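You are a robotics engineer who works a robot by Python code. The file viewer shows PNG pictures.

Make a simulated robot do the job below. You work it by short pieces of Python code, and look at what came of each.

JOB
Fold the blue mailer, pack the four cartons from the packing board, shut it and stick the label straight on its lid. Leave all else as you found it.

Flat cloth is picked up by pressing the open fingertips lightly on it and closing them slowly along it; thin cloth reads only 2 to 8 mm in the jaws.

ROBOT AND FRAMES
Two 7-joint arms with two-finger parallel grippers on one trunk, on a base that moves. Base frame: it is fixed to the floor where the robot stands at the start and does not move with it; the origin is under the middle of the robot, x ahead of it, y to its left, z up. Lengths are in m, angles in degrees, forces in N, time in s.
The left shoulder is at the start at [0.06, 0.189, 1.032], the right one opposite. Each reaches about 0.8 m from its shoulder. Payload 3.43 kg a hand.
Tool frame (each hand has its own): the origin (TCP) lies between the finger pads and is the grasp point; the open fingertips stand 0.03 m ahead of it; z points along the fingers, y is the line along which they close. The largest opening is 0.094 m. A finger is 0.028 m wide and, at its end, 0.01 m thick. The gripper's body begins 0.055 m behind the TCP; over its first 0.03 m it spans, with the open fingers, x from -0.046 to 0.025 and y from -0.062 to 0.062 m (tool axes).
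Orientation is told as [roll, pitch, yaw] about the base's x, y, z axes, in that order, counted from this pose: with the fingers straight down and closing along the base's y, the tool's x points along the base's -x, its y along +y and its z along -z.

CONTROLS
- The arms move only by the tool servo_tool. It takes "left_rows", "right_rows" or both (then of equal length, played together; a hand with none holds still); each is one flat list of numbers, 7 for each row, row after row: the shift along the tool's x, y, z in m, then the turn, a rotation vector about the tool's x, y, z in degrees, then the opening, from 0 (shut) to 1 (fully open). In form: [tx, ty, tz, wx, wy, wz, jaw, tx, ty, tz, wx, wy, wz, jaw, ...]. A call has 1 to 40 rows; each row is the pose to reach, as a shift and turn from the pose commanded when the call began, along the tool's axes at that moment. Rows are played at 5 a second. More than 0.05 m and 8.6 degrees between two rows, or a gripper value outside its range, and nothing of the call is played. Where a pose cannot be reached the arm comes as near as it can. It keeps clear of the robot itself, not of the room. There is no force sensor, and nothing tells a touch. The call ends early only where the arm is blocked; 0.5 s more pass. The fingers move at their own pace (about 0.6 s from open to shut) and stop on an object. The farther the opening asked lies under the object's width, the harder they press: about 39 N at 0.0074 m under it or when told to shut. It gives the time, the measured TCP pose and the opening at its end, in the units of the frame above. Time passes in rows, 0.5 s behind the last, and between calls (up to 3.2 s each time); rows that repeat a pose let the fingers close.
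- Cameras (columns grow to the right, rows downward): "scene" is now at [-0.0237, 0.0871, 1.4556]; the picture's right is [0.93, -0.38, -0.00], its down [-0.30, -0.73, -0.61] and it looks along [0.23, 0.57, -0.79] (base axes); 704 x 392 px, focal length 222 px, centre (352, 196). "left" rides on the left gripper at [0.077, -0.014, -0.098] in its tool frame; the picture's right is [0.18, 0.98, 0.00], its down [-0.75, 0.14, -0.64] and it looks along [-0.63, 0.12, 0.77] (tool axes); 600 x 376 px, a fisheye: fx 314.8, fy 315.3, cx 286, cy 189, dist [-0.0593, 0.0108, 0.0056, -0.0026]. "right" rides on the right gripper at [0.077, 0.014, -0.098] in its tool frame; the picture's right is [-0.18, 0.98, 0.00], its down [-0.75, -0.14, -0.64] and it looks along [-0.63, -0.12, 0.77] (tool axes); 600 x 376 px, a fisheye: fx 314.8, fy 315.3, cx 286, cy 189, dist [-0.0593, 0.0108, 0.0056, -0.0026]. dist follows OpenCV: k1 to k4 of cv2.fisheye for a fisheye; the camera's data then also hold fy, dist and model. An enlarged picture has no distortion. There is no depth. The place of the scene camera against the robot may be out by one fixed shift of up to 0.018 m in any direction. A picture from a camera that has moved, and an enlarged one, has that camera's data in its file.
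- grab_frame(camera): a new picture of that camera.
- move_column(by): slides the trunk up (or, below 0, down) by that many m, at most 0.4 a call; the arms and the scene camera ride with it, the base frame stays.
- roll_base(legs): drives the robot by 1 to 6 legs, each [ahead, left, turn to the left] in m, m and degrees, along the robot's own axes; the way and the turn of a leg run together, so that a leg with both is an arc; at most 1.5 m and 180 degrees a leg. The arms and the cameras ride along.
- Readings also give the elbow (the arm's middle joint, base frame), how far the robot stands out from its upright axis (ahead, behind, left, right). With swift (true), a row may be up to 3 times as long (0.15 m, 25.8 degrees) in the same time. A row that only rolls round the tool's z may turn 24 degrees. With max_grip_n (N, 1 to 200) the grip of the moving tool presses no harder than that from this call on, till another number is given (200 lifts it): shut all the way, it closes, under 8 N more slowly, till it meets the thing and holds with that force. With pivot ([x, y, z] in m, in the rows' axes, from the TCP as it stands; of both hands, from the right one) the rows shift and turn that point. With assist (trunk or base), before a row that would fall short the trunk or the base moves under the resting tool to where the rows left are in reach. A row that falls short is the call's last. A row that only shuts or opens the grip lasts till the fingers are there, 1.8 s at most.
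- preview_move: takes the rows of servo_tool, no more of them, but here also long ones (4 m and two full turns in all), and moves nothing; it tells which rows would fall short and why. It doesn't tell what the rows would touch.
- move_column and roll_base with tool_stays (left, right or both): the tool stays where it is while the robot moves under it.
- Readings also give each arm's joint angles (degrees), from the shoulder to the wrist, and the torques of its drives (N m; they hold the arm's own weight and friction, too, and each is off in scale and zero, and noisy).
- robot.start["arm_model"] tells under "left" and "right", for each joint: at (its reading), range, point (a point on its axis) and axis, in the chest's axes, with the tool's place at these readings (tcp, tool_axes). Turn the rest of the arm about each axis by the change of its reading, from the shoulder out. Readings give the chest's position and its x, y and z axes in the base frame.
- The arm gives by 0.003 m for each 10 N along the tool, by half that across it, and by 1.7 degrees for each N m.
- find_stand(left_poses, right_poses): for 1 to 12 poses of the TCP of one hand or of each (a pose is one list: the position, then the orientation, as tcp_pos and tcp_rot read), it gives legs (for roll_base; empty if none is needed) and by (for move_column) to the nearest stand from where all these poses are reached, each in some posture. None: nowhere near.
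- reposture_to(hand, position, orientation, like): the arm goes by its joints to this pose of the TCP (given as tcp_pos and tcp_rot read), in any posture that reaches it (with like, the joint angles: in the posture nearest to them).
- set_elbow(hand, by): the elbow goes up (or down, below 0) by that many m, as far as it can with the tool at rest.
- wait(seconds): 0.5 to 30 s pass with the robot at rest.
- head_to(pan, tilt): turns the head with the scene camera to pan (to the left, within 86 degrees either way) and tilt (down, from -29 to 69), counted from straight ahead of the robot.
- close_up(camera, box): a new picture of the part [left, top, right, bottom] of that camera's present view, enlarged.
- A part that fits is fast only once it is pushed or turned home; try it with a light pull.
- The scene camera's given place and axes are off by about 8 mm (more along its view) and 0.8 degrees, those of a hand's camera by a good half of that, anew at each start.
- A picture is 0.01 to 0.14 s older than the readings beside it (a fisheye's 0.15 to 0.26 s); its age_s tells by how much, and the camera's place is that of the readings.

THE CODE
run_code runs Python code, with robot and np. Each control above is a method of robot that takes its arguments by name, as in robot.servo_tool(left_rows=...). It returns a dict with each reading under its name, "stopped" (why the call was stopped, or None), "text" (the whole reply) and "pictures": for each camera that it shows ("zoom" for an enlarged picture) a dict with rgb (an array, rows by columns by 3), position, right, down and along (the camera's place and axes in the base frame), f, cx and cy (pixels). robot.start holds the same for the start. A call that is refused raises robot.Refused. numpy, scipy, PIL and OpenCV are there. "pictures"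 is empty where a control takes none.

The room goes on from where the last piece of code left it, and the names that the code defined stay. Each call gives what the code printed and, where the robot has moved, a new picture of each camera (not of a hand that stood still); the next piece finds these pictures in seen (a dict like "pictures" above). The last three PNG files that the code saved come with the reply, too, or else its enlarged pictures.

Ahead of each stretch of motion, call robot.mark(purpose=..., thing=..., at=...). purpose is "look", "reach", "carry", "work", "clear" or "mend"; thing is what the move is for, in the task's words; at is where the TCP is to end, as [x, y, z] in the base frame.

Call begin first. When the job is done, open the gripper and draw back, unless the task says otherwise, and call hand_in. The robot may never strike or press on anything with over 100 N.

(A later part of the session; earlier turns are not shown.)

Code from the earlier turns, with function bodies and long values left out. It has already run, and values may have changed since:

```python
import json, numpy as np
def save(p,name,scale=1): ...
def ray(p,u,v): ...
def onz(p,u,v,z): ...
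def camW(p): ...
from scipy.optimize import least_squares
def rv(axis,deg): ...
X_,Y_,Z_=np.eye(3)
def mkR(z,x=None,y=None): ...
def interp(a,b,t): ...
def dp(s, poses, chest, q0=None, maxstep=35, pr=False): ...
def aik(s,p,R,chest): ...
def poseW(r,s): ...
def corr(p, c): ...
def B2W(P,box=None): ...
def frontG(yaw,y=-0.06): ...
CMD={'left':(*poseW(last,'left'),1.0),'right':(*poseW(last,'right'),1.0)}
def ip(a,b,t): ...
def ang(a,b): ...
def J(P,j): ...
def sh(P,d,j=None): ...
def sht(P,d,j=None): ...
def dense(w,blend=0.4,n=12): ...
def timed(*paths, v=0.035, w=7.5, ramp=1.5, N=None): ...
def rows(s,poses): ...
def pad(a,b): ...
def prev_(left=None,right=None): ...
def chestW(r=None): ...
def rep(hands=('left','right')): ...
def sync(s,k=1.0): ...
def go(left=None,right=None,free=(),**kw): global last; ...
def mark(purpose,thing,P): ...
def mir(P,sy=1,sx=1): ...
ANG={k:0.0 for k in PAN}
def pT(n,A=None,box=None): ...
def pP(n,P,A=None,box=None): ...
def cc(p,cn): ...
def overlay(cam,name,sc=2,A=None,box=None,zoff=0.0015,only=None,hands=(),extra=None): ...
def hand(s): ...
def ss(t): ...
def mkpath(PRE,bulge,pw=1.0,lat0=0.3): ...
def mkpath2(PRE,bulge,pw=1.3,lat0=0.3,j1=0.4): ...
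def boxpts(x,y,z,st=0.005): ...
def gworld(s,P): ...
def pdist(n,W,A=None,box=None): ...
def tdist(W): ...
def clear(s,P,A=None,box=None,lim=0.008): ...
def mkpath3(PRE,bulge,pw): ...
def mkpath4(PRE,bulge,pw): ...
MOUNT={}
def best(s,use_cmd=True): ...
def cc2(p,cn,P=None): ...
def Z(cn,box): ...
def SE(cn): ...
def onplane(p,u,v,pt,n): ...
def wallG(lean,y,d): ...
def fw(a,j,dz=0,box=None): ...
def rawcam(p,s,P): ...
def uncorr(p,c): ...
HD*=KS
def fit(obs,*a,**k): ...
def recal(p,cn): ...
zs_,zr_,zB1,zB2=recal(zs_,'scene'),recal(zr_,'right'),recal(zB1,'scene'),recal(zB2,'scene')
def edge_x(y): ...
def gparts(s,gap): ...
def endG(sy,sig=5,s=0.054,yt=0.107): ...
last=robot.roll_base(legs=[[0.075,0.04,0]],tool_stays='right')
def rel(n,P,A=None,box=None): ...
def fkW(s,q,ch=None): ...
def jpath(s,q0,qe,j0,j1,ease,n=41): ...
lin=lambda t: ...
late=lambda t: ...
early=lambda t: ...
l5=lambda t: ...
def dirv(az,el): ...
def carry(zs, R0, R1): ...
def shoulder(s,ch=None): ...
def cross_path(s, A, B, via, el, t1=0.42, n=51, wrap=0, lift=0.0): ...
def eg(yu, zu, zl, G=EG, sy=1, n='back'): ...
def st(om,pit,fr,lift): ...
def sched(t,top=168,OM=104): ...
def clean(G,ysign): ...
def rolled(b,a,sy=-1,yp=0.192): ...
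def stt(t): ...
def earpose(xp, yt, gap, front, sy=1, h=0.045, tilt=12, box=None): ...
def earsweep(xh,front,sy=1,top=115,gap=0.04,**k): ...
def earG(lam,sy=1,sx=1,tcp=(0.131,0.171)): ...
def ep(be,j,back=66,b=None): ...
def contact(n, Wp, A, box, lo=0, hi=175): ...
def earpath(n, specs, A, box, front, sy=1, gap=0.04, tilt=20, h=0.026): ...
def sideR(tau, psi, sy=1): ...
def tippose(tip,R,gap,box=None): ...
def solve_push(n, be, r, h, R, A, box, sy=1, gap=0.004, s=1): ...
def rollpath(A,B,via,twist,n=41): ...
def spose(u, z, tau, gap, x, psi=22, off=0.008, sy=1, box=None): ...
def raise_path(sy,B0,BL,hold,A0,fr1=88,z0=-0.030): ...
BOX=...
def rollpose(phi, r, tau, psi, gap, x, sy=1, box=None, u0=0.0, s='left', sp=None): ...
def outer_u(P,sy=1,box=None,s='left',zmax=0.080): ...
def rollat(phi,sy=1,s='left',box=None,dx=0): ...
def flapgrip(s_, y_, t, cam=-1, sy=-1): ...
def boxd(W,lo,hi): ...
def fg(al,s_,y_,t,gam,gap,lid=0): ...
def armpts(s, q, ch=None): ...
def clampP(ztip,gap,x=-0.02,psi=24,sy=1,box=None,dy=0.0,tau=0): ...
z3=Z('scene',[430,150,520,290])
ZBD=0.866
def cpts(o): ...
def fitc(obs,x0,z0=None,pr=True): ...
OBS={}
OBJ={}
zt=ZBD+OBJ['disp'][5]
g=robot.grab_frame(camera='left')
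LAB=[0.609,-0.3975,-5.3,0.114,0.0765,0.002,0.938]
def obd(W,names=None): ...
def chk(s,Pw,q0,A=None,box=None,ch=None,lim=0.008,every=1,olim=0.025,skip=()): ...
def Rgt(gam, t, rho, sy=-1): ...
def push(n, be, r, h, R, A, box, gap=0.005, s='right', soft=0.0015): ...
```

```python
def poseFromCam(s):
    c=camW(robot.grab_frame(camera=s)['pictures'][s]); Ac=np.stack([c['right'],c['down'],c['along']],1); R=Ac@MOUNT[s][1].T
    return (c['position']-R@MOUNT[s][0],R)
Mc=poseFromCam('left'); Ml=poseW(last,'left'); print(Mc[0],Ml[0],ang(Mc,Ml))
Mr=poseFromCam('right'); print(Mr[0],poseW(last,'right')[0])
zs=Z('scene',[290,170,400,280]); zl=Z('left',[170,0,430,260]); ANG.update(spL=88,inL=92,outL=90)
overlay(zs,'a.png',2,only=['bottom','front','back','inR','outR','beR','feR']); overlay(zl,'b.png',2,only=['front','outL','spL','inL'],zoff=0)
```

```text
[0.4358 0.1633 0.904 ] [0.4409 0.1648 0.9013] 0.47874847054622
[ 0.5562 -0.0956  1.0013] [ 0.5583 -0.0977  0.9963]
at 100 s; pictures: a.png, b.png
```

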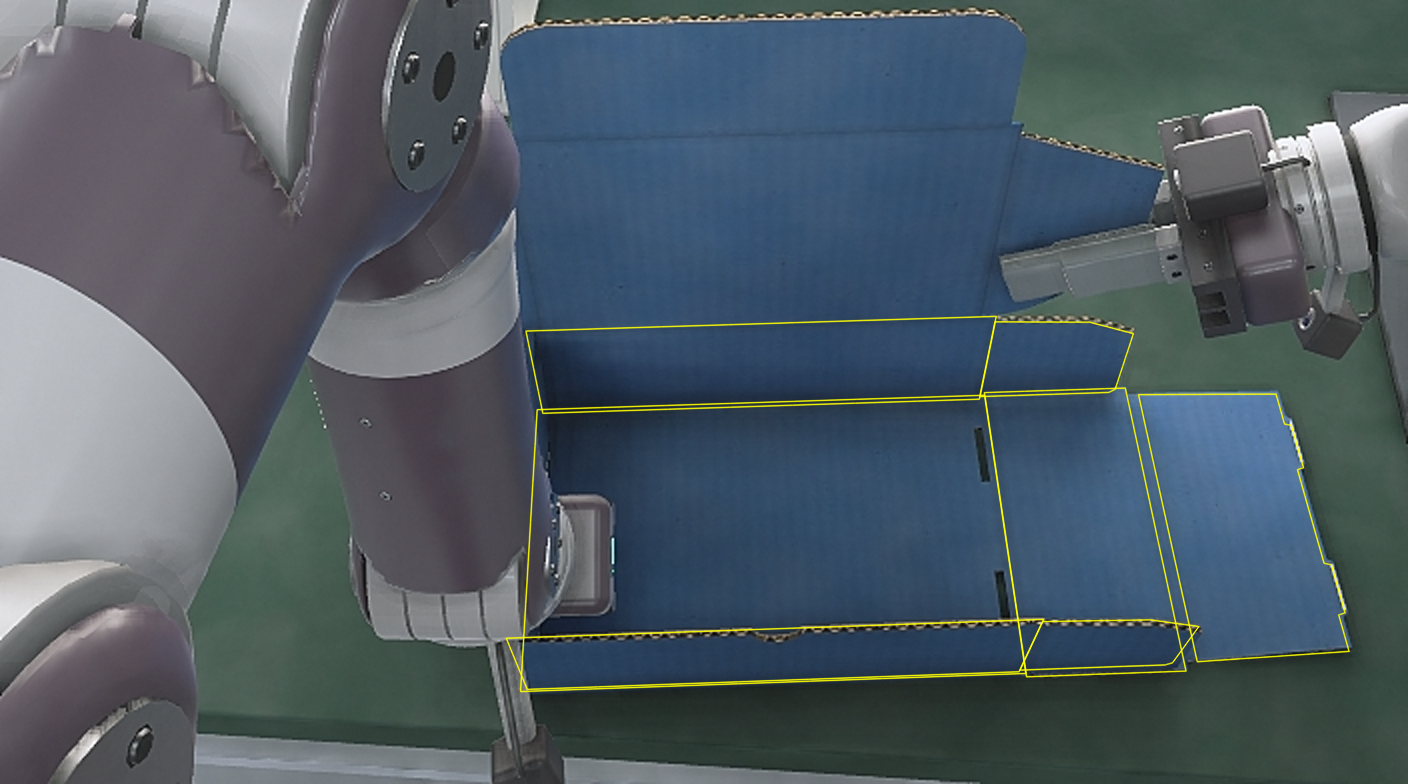

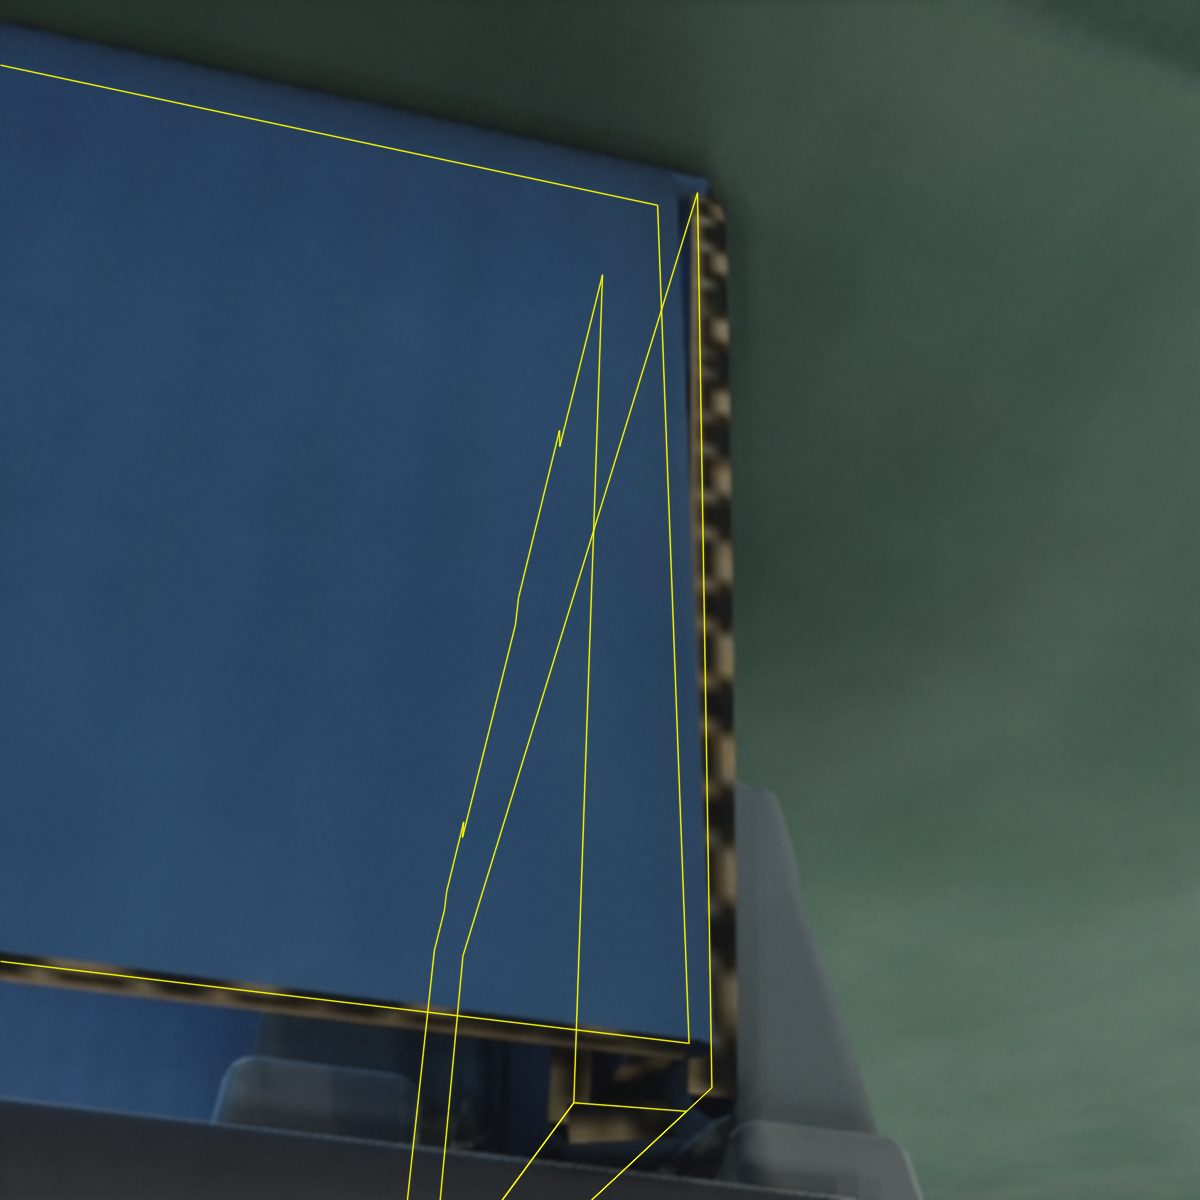

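```python
c=camW(robot.grab_frame(camera='left')['pictures']['left']); pL=c['position']-Ml[1]@np.array([0.077,-0.014,-0.098]); print(pL,Ml[0])
HL=rel('bottom',(Ml[0]+[0,0,min(0,pL[2]-Ml[0][2])-0.0004],Ml[1])); print(HL[0])
B0=BOX; B1=(np.array([0.477,0.101,0.861]),np.eye(3)); A1=dict(ANG,back=85,lid=0,front=85)
def Lhold(b,dz=0): P=pP('bottom',HL,None,b); return (P[0]+[0,0,dz],P[1],0.0)
def backear(be,r=0.056,h=0.05):
    k=np.clip(be/145,0,1); return push('beR',be,r,h,Rgt(-2+37*k,40,40*k),dict(A1,back=85+3*np.sin(np.radians(min(max(be,0)*1.2,180)))),B1)
P0=CMD['right']; R0=P0[1]
E0=backear(-16)
wR=[P0,(P0[0]-0.002*R0[:,2],R0,0.03/0.094),(P0[0]+[0.004,0,0]-0.008*R0[:,2],R0,0.04/0.094),J((P0[0]+[0.012,-0.035,-0.005],ip(P0,E0,0.3)[1]),0.03/0.094),J((E0[0]+[0.004,-0.012,0.04],ip(P0,E0,0.75)[1]),0.005/0.094),E0]
wL=[CMD['left'],Lhold(B0),Lhold(interp(B0,B1,0.1),0.0003),Lhold(interp(B0,B1,0.75),0.0005),Lhold(B1,0.0003),Lhold(B1)]
wB=[B0,B0,interp(B0,B1,0.1),interp(B0,B1,0.75),B1,B1]
bl=[0,0,0.3,0.45,0.45,0]
dR=dense(wR,bl); dL=dense(wL,bl); dB=dense([J(b,0) for b in wB],bl)
arc=[backear(b) for b in np.linspace(-12,140,32)]
dR+=arc; dL+=[dL[-1]]*len(arc); dB+=[dB[-1]]*len(arc)
Rw,Lw,Bw=timed(dR,dL,dB,v=0.022,w=5)
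qR=np.array(last['right_joint angles']); qL=np.array(last['left_joint angles'])
path=chk('right',Rw,qR,dict(A1,beR=0),[b[:2] for b in Bw])
_=chk('left',Lw,qL,A1,[b[:2] for b in Bw],every=100,lim=-1)
```

```text
[0.4417 0.1632 0.9013] [0.4409 0.1648 0.9013]
[-0.0321  0.1196  0.0399]
reach 23 of 23
0 [ 0.558 -0.097  0.996] 0.1 [18, 58, 12, 84, -115, -80, 24] f-/lid:0.2 f-/dustR:-1.5 
1 [ 0.56  -0.102  0.998] 0.39 [19, 55, 19, 78, -115, -81, 25] f-/dustR:1.4 
2 [ 0.566 -0.118  0.995] 0.37 [20, 52, 26, 70, -119, -80, 29]  
3 [ 0.575 -0.124  0.987] 0.27 [19, 53, 24, 69, -121, -77, 32]  
4 [ 0.588 -0.111  0.977] 0.14 [16, 53, 25, 66, -123, -74, 35]  
5 [ 0.595 -0.099  0.961] 0.06 [14, 55, 23, 66, -123, -70, 37]  
6 [ 0.594 -0.092  0.941] 0.05 [12, 57, 21, 68, -124, -66, 36]  
7 [ 0.585 -0.094  0.928] 0.05 [12, 56, 23, 69, -124, -64, 35] f+/beR:4.8 
8 [ 0.569 -0.1    0.925] 0.05 [14, 54, 24, 74, -122, -61, 33] f+/beR:-1.4 
9 [ 0.557 -0.101  0.925] 0.05 [14, 48, 32, 73, -120, -60, 34] f+/beR:2.4 f-/beR:-1.5 
10 [ 0.545 -0.099  0.924] 0.05 [15, 43, 40, 73, -117, -58, 35] f-/beR:-1.5 
11 [ 0.534 -0.096  0.924] 0.05 [15, 39, 46, 74, -114, -56, 37] f-/beR:6.0 
12 [ 0.524 -0.091  0.923] 0.05 [15, 34, 51, 75, -110, -54, 38]  
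13 [ 0.515 -0.084  0.922] 0.05 [14, 31, 56, 76, -106, -53, 38]  
14 [ 0.507 -0.076  0.922] 0.05 [13, 27, 59, 77, -101, -51, 39]  
15 [ 0.501 -0.067  0.921] 0.05 [12, 25, 62, 79, -96, -50, 39]  
16 [ 0.496 -0.058  0.921] 0.05 [10, 23, 63, 82, -90, -49, 40]  
17 [ 0.493 -0.047  0.921] 0.05 [8, 22, 63, 84, -84, -48, 40]  
18 [ 0.492 -0.037  0.921] 0.05 [6, 22, 62, 87, -77, -48, 40]  
19 [ 0.493 -0.026  0.921] 0.05 [3, 20, 66, 87, -72, -47, 42] cam/feR:4.2 
20 [ 0.496 -0.016  0.921] 0.05 [0, 18, 67, 86, -66, -46, 45] cam/feR:-1.4 
21 [ 0.499 -0.006  0.922] 0.05 [-3, 17, 68, 86, -61, -46, 47] cam/feR:-1.3 
22 [ 0.501 -0.002  0.923] 0.05 [-4, 17, 68, 87, -59, -45, 48] cam/feR:-1.2 
reach 23 of 23
0 [0.441 0.165 0.895] 0.0 [-17, 25, 44, 117, 17, -30, 2]  
22 [0.445 0.221 0.901] 0.0 [-2, 23, 45, 118, 4, -30, -1]
at 100 s; pictures: none, as the robot has not moved
```

```python
for ge,re,te in[(35,0,40),(25,0,40),(35,90,42),(25,90,42),(30,80,46)]:
    def backear(be,r=0.056,h=0.05):
        k=np.clip(be/145,0,1); return push('beR',be,r,h,Rgt(-2+(ge+2)*k,40+(te-40)*k,re*min(1,k*1.15)),dict(A1,back=85+3*np.sin(np.radians(min(max(be,0)*1.2,180)))),B1)
    print(ge,re,te)
    for be in(40,70,100,120,140,152):
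        P=backear(be); print('  ',be,len(aik('right',P[0],P[1],chestW())),clear('right',P,dict(A1,beR=be),B1,0.018))
```

```text
35 0 40
   40 18 f+/beR:-1.2 f-/beR:10.9
   70 27 f+/beR:-1.2 f-/beR:7.6
   100 23 f+/beR:0.1 f-/beR:3.6
   120 25 f+/beR:0.8 f-/beR:0.5
   140 22 f+/beR:4.3 f-/beR:0.1 cam/feR:0.6
   152 22 f+/beR:6.5 f-/beR:-0.3 cam/feR:-1.2
25 0 40
   40 16 f+/beR:-1.2 f-/beR:10.5
   70 26 f+/beR:-1.2 f-/beR:6.5
   100 25 f+/beR:0.1 f-/beR:1.8
   120 25 f+/beR:3.0 f-/beR:0.5
   140 22 f+/beR:6.6 f-/beR:0.1
   152 23 f+/beR:8.7 f-/beR:-0.3
35 90 42
   40 19 f+/beR:-1.4 f-/beR:12.4
   70 30 f+/beR:-1.1 f-/beR:10.9
   100 32 f+/beR:0.1 f-/beR:10.2
   120 28 f+/beR:0.5 f-/beR:9.9
   140 30 f+/beR:0.1 f-/beR:9.0
   152 28 f+/beR:-0.3 f-/beR:7.8
25 90 42
   40 17 f+/beR:-1.5 f-/beR:12.3
   70 28 f+/beR:-1.1 f-/beR:10.6
   100 28 f+/beR:0.1 f-/beR:9.8
   120 28 f+/beR:0.5 f-/beR:9.6
   140 28 f+/beR:0.1 f-/beR:8.4
   152 32 f+/beR:-0.3 f-/beR:6.8
30 80 46
   40 23 f+/beR:-1.5 f-/beR:12.0
   70 28 f+/beR:-1.3 f-/beR:10.8
   100 32 f+/beR:0.1 f-/beR:10.3
   120 32 f+/beR:0.5 f-/beR:9.9
   140 28 f+/beR:0.1 f-/beR:8.4
   152 32 f+/beR:-0.3 f-/beR:6.5
at 100 s; pictures: none, as the robot has not moved
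```

```python
ge,re,te=25,90,42
E0=backear(-16)
wR=[P0,(P0[0]-0.002*R0[:,2],R0,0.03/0.094),(P0[0]+[0.004,0,0]-0.008*R0[:,2],R0,0.04/0.094),J((P0[0]+[0.012,-0.03,-0.008],ip(P0,E0,0.3)[1]),0.03/0.094),J((E0[0]+[0.004,-0.010,0.04],ip(P0,E0,0.75)[1]),0.005/0.094),E0]
dR=dense(wR,bl); dL=dense(wL,bl); dB=dense([J(b,0) for b in wB],bl)
arc=[backear(b) for b in np.linspace(-12,140,32)]
dR+=arc; dL+=[dL[-1]]*len(arc); dB+=[dB[-1]]*len(arc)
Rw,Lw,Bw=timed(dR,dL,dB,v=0.024,w=6.5)
path=chk('right',Rw,qR,dict(A1,beR=0),[b[:2] for b in Bw],every=2)
r=prev_(left=Lw,right=Rw)
if 'every row' in r['text']:
    mark('work','right back ear of the mailer',Rw[-1])
    go(left=Lw,right=Rw,max_grip_n=200)
    BOX=B1; ANG.update(back=85,lid=0,beR=140)
    zs=Z('scene',[275,170,405,285]); overlay(zs,'a.png',2,only=['bottom','front','back','inR','outR','beR','feR'])
    zl=Z('left',[0,60,260,300]); overlay(zl,'b.png',2,only=['beR','back'],zoff=0)
    zr=Z('right',[150,0,450,260]); overlay(zr,'c.png',2,only=['beR','back'],zoff=0)
```

```text
reach 26 of 26
0 [ 0.558 -0.097  0.996] 0.1 [18, 58, 12, 84, -115, -80, 24] f-/lid:0.2 f-/dustR:-1.5 
2 [ 0.566 -0.117  0.992] 0.37 [20, 56, 16, 78, -118, -79, 27]  
4 [ 0.592 -0.103  0.97 ] 0.1 [15, 59, 12, 75, -122, -71, 34]  
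6 [ 0.591 -0.09   0.93 ] 0.05 [12, 60, 16, 72, -124, -63, 35]  
8 [ 0.564 -0.099  0.927] 0.05 [14, 56, 18, 80, -121, -60, 36] f+/beR:-1.4 f-/beR:3.9 
10 [ 0.548 -0.095  0.929] 0.05 [14, 51, 22, 84, -117, -57, 43] f-/beR:-1.5 
12 [ 0.534 -0.089  0.929] 0.05 [14, 48, 24, 90, -112, -54, 50] f-/beR:5.0 
14 [ 0.521 -0.081  0.928] 0.05 [13, 46, 25, 95, -106, -52, 56]  
16 [ 0.51  -0.07   0.926] 0.05 [12, 45, 26, 100, -99, -50, 62]  
18 [ 0.5   -0.057  0.925] 0.05 [10, 45, 25, 105, -91, -49, 68]  
20 [ 0.493 -0.043  0.924] 0.05 [7, 46, 20, 111, -83, -48, 73]  
22 [ 0.49  -0.027  0.924] 0.05 [4, 45, 21, 113, -75, -48, 81]  
24 [ 0.494 -0.007  0.925] 0.05 [-1, 42, 26, 112, -67, -48, 90]  
25 [0.499 0.    0.926] 0.05 [-2, 43, 25, 112, -64, -48, 90]  
preview: every row is in reach
t 106.6 rows 26 chest [0.0743 0.0409 1.1889 0.    ]
left at [0.4447 0.2235 0.9001] err mm [-0.2  2.9 -0.8] deg [-0.2  0.1  0.3] gap 0.013 q [-2.4, 21.8, 46.4, 117.3, 3.5, -29.1, -0.9] tq [-0.12, -9.07, -5.98, -0.61, -0.01, -0.28, -0.19]
right at [0.4982 0.0006 0.9271] err mm [-0.3  0.6  1.6] deg [0.2 0.1 0.5] gap 0.0045 q [-1.7, 44.5, 21.3, 115.0, -64.1, -48.6, 89.2] tq [-0.03, -11.75, -4.6, -0.68, -0.08, -1.05, -0.05]
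at 107 s; pictures: scene, right, left, a.png, b.png, c.png
```

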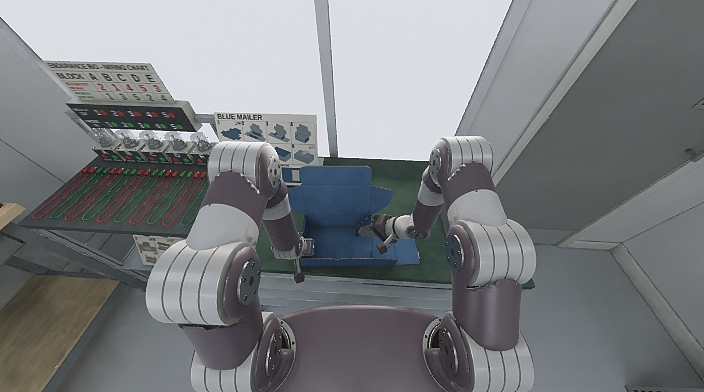

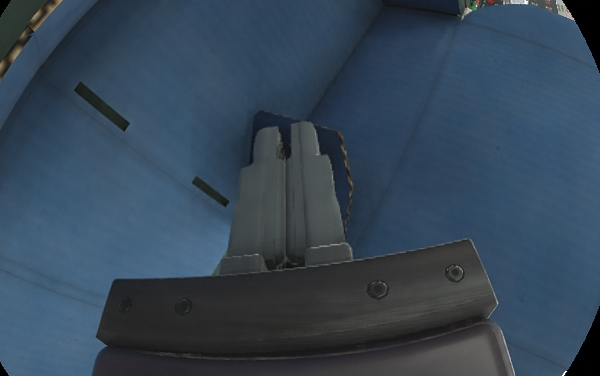

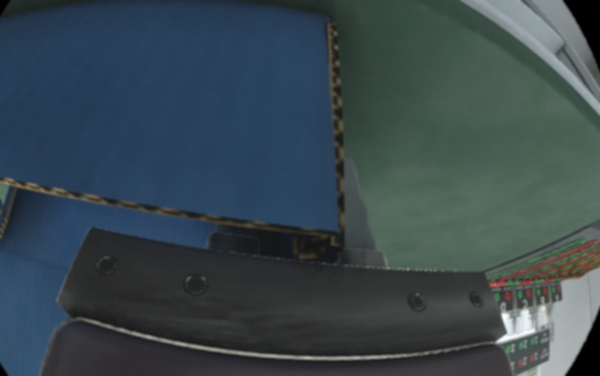

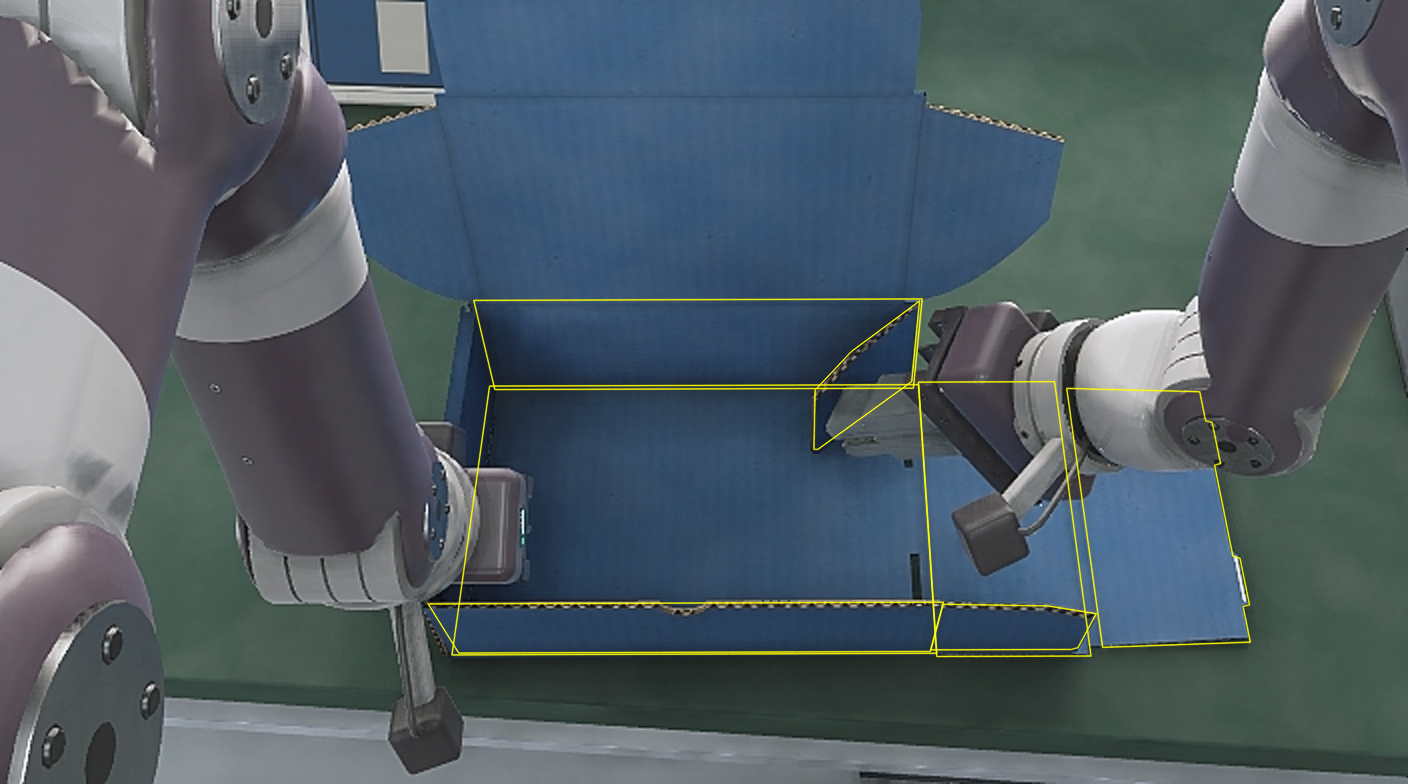

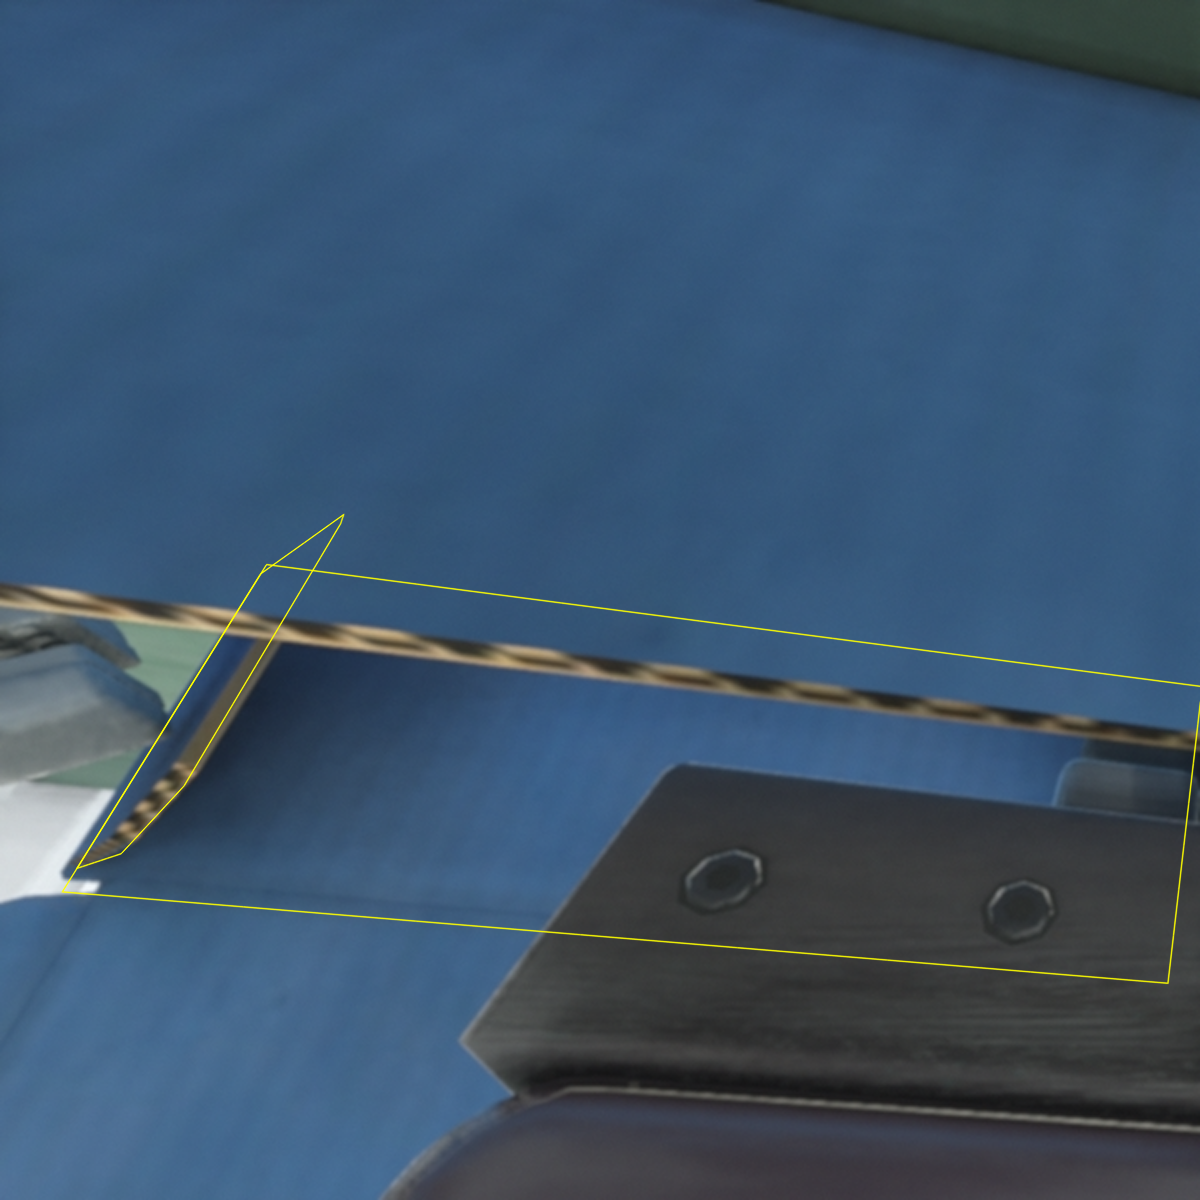

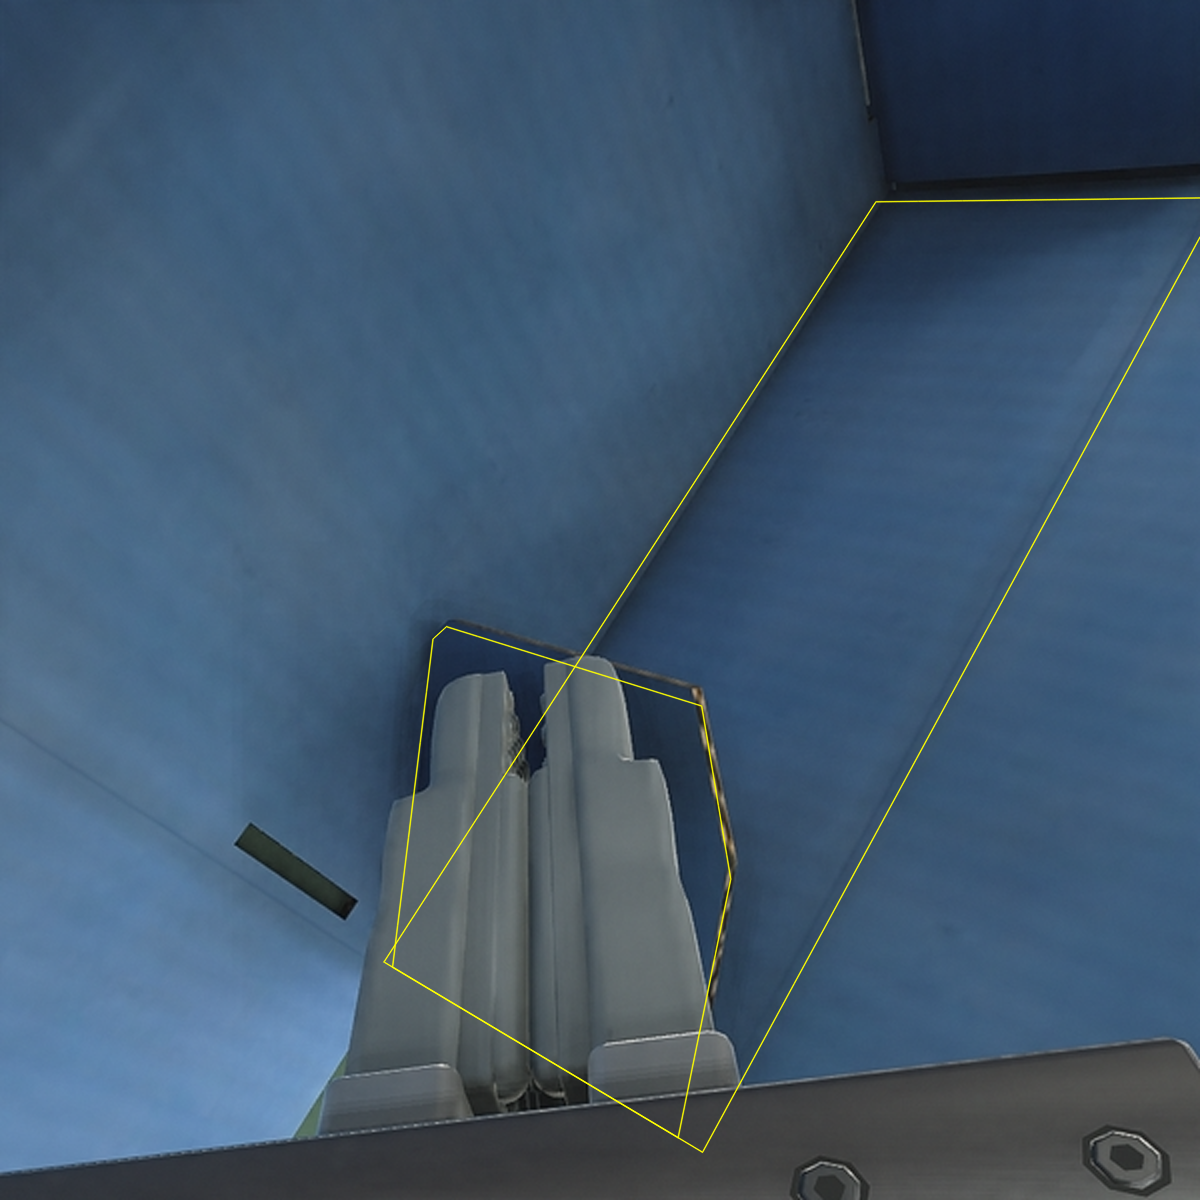

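```python
Rw=[backear(b) for b in(143,149,154,156)]
go(right=Rw)
ANG.update(beR=156)
zs=Z('scene',[275,170,405,285]); overlay(zs,'a.png',2,only=['bottom','front','back','inR','outR','beR','feR'])
zl=Z('left',[0,130,130,280]); overlay(zl,'b.png',1,only=['beR','back'],zoff=0)
print(poseW(last,'left')[0]-CMD['left'][0], ang(poseW(last,'left'),CMD['left']), last['left_finger_gap'])
```

```text
t 107.7 rows 4 chest [0.0743 0.041  1.1889 0.    ]
right at [0.5116 0.0111 0.9276] err mm [0.9 0.8 2.4] deg [-0.2  0.5  0.1] gap 0.0044 q [-4.0, 45.0, 20.2, 113.4, -62.3, -47.1, 91.8] tq [-0.25, -12.29, -4.62, -0.75, -0.03, -1.17, -0.08]
[-0.0003  0.0031 -0.0008] 0.36126291393285387 0.013
at 108 s; pictures: scene, right, a.png, b.png
```

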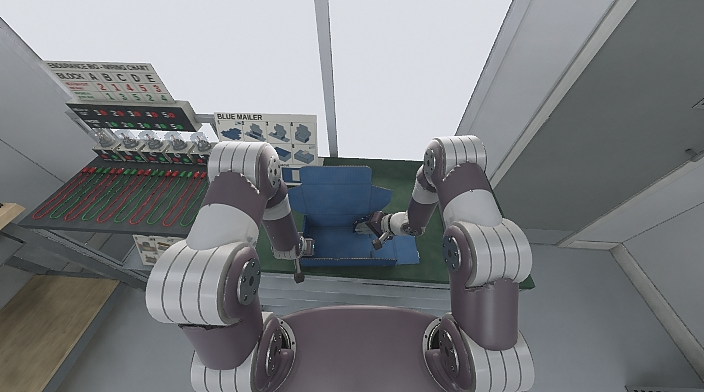

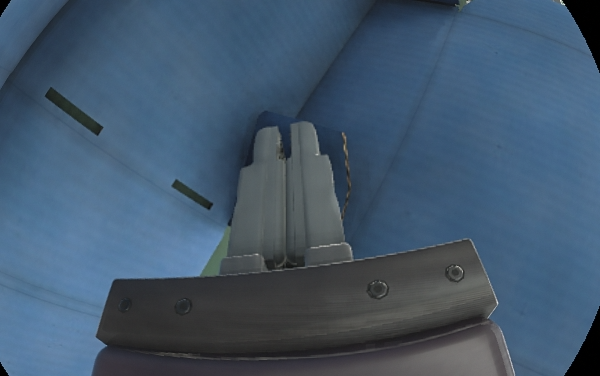

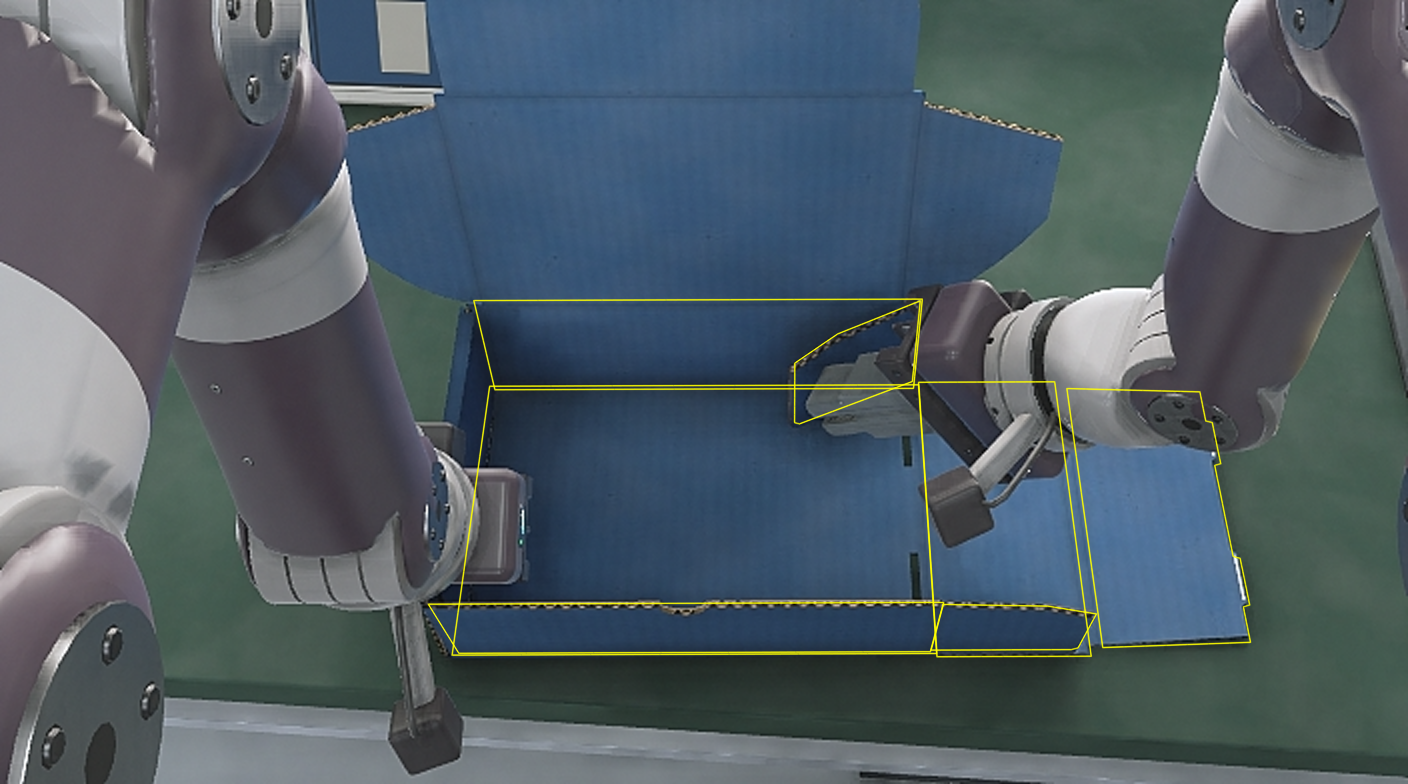

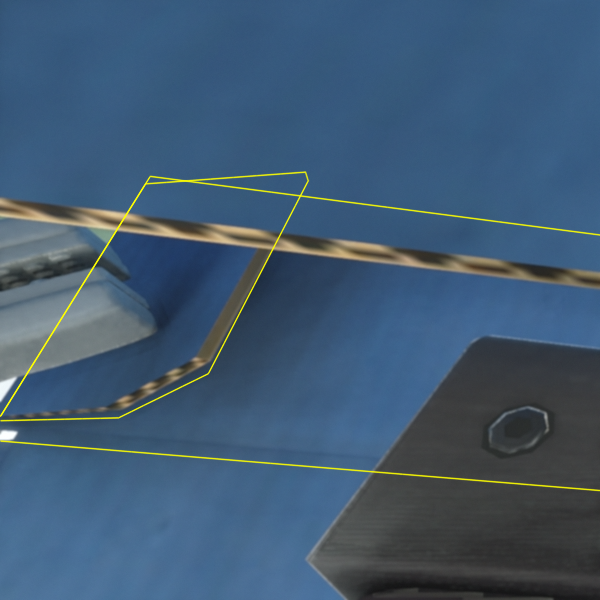

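```python
B1=(np.array([0.477,0.1025,0.861]),np.eye(3)); BOX=B1; HL=rel('bottom',(CMD['left'][0],CMD['left'][1]),None,B1)
def frontear(be,r=0.056,h=0.05):
    k=np.clip(be/160,0,1); return push('feR',be,r,h,Rgt(8-23*k,42,90),dict(A1,front=85+4*np.sin(np.radians(min(max(be,0)*1.3,180)))),B1)
def tipP(tip,R,gap=0.005,box=None): return tippose(tip,R,gap,box)
d1=[CMD['right']]+[backear(b) for b in(159,162,164)]
w2=[backear(164),backear(145),J((backear(122)[0],Rgt(20,42,90)),0.053),tipP([0.005,-0.122,0.046],Rgt(17,42,90)),tipP([-0.03,-0.195,0.05],Rgt(13,42,90)),tipP([-0.09,-0.225,0.05],Rgt(10,42,90)),tipP([-0.128,-0.195,0.045],Rgt(8,42,90)),frontear(-10)]
d2=dense(w2,0.5,6)+[frontear(b) for b in np.linspace(-6,163,40)]
Rw=timed(d1,v=0.006,w=6,ramp=1)+timed(d2,v=0.026,w=6.5)
Aa=[dict(A1,beR=85,feR=0)]*len(Rw)
qR=np.array(last['right_joint angles'])
path=chk('right',Rw,qR,Aa,B1,lim=0.012)
for be in(40,80,100,120,140,163): print(be,clear('right',frontear(be),dict(A1,feR=be,beR=85),B1,0.015))
```

```text
reach 23 of 23
0 [0.512 0.012 0.925] 0.05 [-4, 44, 23, 110, -63, -47, 92] f+/beR:11.6 f-/beR:-1.5 
1 [0.516 0.014 0.925] 0.05 [-4, 41, 30, 105, -64, -46, 95] f-/beR:-1.4 
2 [0.518 0.015 0.925] 0.05 [-5, 42, 28, 106, -64, -46, 95] f-/beR:-1.5 
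3 [0.511 0.011 0.925] 0.05 [-4, 38, 34, 104, -64, -46, 95] f+/beR:11.0 f-/beR:-1.1 
4 [ 0.495 -0.008  0.925] 0.05 [0, 39, 33, 107, -70, -47, 93] f+/beR:1.0 f-/beR:-1.4 
5 [ 0.483 -0.029  0.926] 0.05 [5, 37, 34, 106, -78, -48, 93] f+/beR:-1.5 f-/beR:-1.5 
6 [ 0.471 -0.051  0.928] 0.05 [10, 36, 37, 106, -85, -48, 93] f+/beR:-0.7 f-/beR:8.6 
7 [ 0.46  -0.074  0.929] 0.05 [14, 35, 38, 106, -91, -48, 93]  
8 [ 0.449 -0.096  0.93 ] 0.05 [19, 34, 39, 106, -97, -48, 93]  
9 [ 0.433 -0.115  0.931] 0.05 [23, 32, 41, 105, -103, -48, 93]  
10 [ 0.413 -0.129  0.931] 0.05 [28, 32, 40, 108, -106, -48, 90] f+/feR:11.5 
11 [ 0.389 -0.137  0.931] 0.05 [31, 30, 43, 109, -109, -47, 87]  
12 [ 0.366 -0.13   0.929] 0.05 [32, 26, 50, 108, -110, -47, 85]  
13 [ 0.352 -0.11   0.927] 0.05 [30, 22, 56, 108, -106, -46, 82]  
14 [ 0.367 -0.093  0.927] 0.05 [24, 20, 58, 105, -103, -47, 85] f+/feR:7.0 f-/feR:9.3 
15 [ 0.391 -0.098  0.925] 0.05 [23, 24, 54, 102, -107, -48, 90] f+/feR:-1.5 f-/feR:-1.4 
16 [ 0.414 -0.091  0.924] 0.05 [19, 28, 50, 98, -110, -49, 95] f+/feR:5.7 f-/feR:4.3 
17 [ 0.434 -0.076  0.924] 0.05 [15, 30, 49, 93, -112, -51, 100]  
18 [ 0.448 -0.055  0.924] 0.05 [10, 33, 45, 92, -113, -51, 102]  
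19 [ 0.461 -0.034  0.925] 0.05 [6, 37, 40, 91, -113, -52, 105] f+/beR:11.5 f-/beR:9.8 
20 [ 0.457 -0.011  0.926] 0.05 [2, 39, 37, 93, -112, -52, 105] f-/beR:11.4 
21 [0.44  0.008 0.926] 0.05 [-1, 39, 34, 96, -111, -51, 103]  
22 [0.433 0.012 0.926] 0.05 [-2, 37, 38, 95, -111, -51, 103]  
40 f+/feR:-1.2 f-/feR:5.1
80 f+/feR:-0.9 f-/feR:9.1
100 f+/feR:0.2 f+/beR:14.0 f-/feR:10.0 f-/beR:12.2
120 f+/feR:0.4 f+/beR:11.9 f-/feR:9.3 f-/beR:8.7
140 f+/feR:-0.3 f-/feR:6.9
163 f+/feR:-0.3 f-/feR:4.1
at 108 s; pictures: none, as the robot has not moved
```

```python
Rw=timed(d1,v=0.006,w=6,ramp=1)+timed(d2,v=0.022,w=6.5)
r=prev_(right=Rw)
if 'every row' in r['text']:
    mark('work','right front ear of the mailer',Rw[-1])
    go(right=Rw)
    ANG.update(beR=84,feR=163)
    zs=Z('scene',[275,170,405,285]); overlay(zs,'a.png',2,only=['bottom','front','back','inR','outR','beR','feR'])
    zl=Z('left',[0,60,200,280]); overlay(zl,'b.png',1,only=['beR','back'],zoff=0)
```

```text
preview: every row is in reach
t 113.4 rows 26 chest [0.0743 0.041  1.1889 0.    ]
right at [0.4339 0.0121 0.9265] err mm [0.8 0.3 0.9] deg [-0.2  0.  -0.1] gap 0.0045 q [-2.2, 49.3, 14.3, 111.1, -107.2, -49.2, 96.8] tq [-0.44, -11.53, -4.32, -0.65, -0.03, -1.05, -0.06]
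at 113 s; pictures: scene, right, a.png, b.png
```

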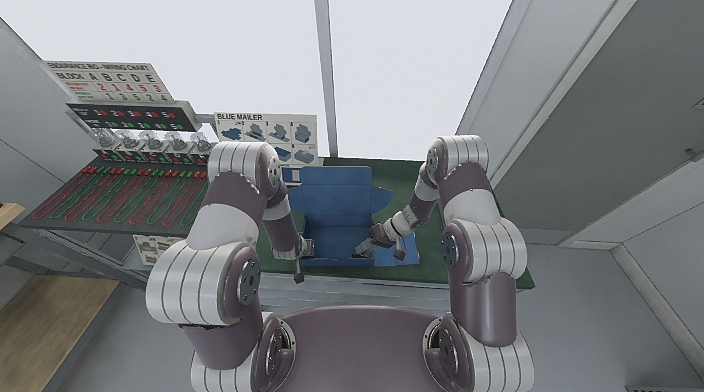

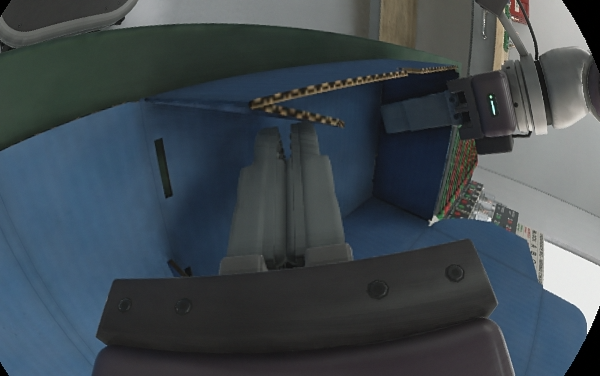

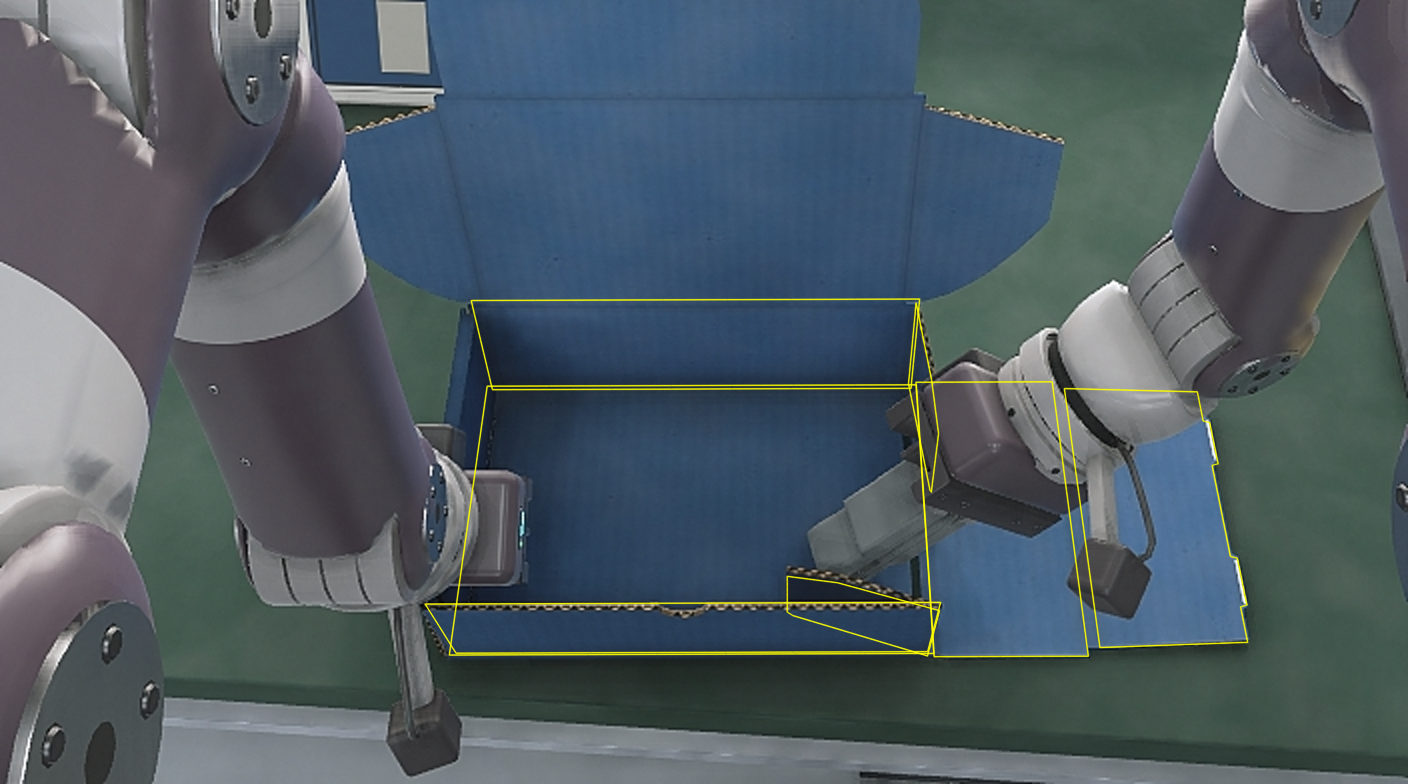

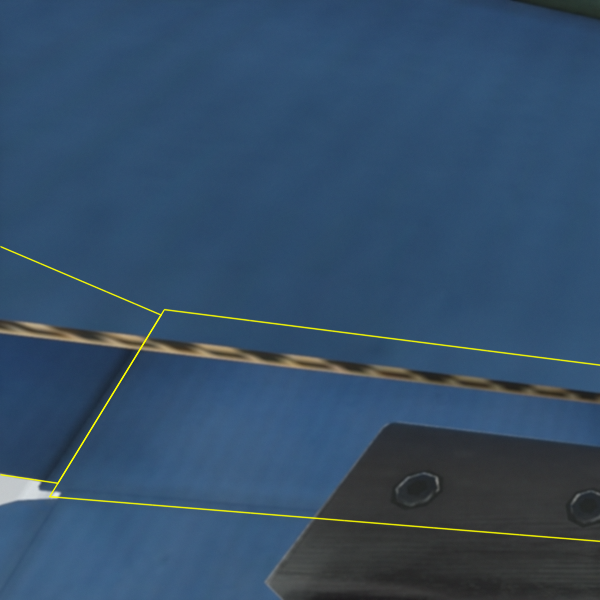

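```python
BT=rolled(B1,8,sy=1,yp=0.124); print(BT[0],pP('inR',[0,-0.286,0],dict(ANG),BT))
def rp(u,z,tau,x,box,psi=22): return spose(u,z,tau,0.005,x,psi,sy=-1,box=box)
Ppre=rp(0.181,-0.016,66,-0.012,BT)
print(Ppre[0],Ppre[1].round(2))
Rm=Ppre[1]
wR=[CMD['right'],frontear(145),J((frontear(120)[0],Rgt(-7,42,90)),0.053),tipP([-0.025,-0.135,0.046],Rgt(0,41,90)),J((B2W([-0.03,-0.25,0.062]),ip((np.zeros(3),Rgt(0,41,90),0),Ppre,0.65)[1]),0.053),J((Ppre[0]+[0,-0.008,0.022],Rm),0.053),Ppre]
wB=[B1,B1,B1,B1,B1,interp(B1,BT,0.25),BT]
bl=[0,.5,.5,.5,.5,.45,0]
dR=dense(wR,bl,6); dB=dense([J(b,0) for b in wB],bl,6); dL=[Lhold(b[:2]) for b in dB]
Rw,Lw,Bw=timed(dR,dL,dB,v=0.03,w=3.0) if False else timed(dR,dL,dB,v=0.03,w=5)
qR=np.array(last['right_joint angles']); qL=np.array(last['left_joint angles'])
A2=dict(ANG,feR=84,beR=82,outR=-1)
path=chk('right',Rw,qR,A2,[b[:2] for b in Bw],lim=0.012)
_=chk('left',Lw,qL,A2,[b[:2] for b in Bw],every=100,lim=-1)
print([round(ang(J(B1,0),b),1) for b in Bw])
```

```text
[0.477  0.1034 0.8788] [ 0.477  -0.1798  0.9186]
[ 0.4538 -0.2331  0.9138] [[-0.93  0.    0.37]
 [ 0.32  0.53  0.79]
 [-0.2   0.85 -0.49]]
reach 12 of 12
0 [0.441 0.006 0.926] 0.05 [-1, 51, 13, 110, -108, -50, 98] f+/feR:9.3 f-/feR:-1.2 
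1 [ 0.456 -0.012  0.926] 0.05 [2, 53, 9, 112, -107, -49, 98] f+/feR:0.0 f-/feR:-1.4 
2 [ 0.458 -0.032  0.926] 0.05 [6, 55, 6, 116, -104, -49, 95] f+/feR:-1.4 f-/feR:-1.4 
3 [ 0.453 -0.058  0.926] 0.05 [12, 50, 14, 114, -103, -50, 91] f+/feR:0.6 f-/feR:10.4 
4 [ 0.45  -0.086  0.925] 0.05 [18, 50, 17, 114, -102, -51, 86]  
5 [ 0.449 -0.114  0.925] 0.05 [24, 52, 14, 116, -101, -53, 81]  
6 [ 0.448 -0.143  0.925] 0.05 [30, 53, 15, 114, -103, -55, 79]  
7 [ 0.449 -0.171  0.927] 0.05 [36, 50, 21, 109, -106, -57, 80]  
8 [ 0.451 -0.199  0.93 ] 0.05 [40, 51, 20, 107, -109, -59, 81]  
9 [ 0.453 -0.227  0.932] 0.05 [44, 54, 16, 106, -112, -61, 82]  
10 [ 0.454 -0.235  0.92 ] 0.05 [46, 56, 18, 102, -112, -62, 81]  
11 [ 0.454 -0.233  0.914] 0.05 [45, 55, 22, 99, -112, -62, 81]  body~yellow:22
reach 12 of 12
0 [0.445 0.221 0.901] 0.0 [-3, 23, 45, 118, 4, -30, -1]  
11 [0.445 0.226 0.902] 0.0 [5, 23, 45, 117, -17, -30, 13]  
[np.float64(0.0), np.float64(0.0), np.float64(0.0), np.float64(0.0), np.float64(0.0), np.float64(0.0), np.float64(0.2), np.float64(0.6), np.float64(1.1), np.float64(2.2), np.float64(6.4), np.float64(8.0)]
at 113 s; pictures: none, as the robot has not moved
```

```python
wR[4]=J((B2W([-0.03,-0.25,0.078]),wR[4][1]),0.053); wR[5]=J((Ppre[0]+[0,-0.010,0.026],Rm),0.053)
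wB=[B1,B1,B1,interp(B1,BT,0.05),interp(B1,BT,0.5),interp(B1,BT,0.85),BT]
dR=dense(wR,bl,6); dB=dense([J(b,0) for b in wB],bl,6); dL=[Lhold(b[:2]) for b in dB]
Rw,Lw,Bw=timed(dR,dL,dB,v=0.03,w=5)
print([clear('right',P,A2,b[:2],0.012) for P,b in zip(Rw,Bw)][4:])
r=prev_(left=Lw,right=Rw)
if 'every row' in r['text']:
    mark('reach','right side flap of the mailer',Rw[-1])
    go(left=Lw,right=Rw)
    BOX=BT; ANG.update(beR=82,feR=82,outR=-1)
    zs=Z('scene',[275,170,425,290]); overlay(zs,'a.png',2,only=['bottom','front','back','inR','outR','beR','feR'])
    zr=Z('right',[150,0,450,260]); overlay(zr,'b.png',2,only=['beR','feR','inR','outR'],zoff=0,hands=[hand('right')])
```

```text
['', '', '', '', '', '', '', '']
preview: every row is in reach
t 116.2 rows 12 chest [0.0754 0.0396 1.1889 0.    ]
left at [0.4452 0.2268 0.903 ] err mm [0.2 0.8 1.2] deg [ 0.4  0.  -0.2] gap 0.013 q [5.2, 22.7, 45.6, 117.7, -16.8, -30.3, 12.4] tq [-0.19, -9.93, -6.26, -0.88, 0.01, -0.81, -0.1]
right at [ 0.4535 -0.2322  0.9143] err mm [-0.3  0.9  0.5] deg [-0.   0.3  0.2] gap 0.0045 q [45.3, 57.3, 16.8, 102.7, -111.9, -61.6, 80.4] tq [-0.32, -12.81, -4.23, -0.27, 0.01, -1.07, -0.03]
at 116 s; pictures: scene, right, left, a.png, b.png
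```

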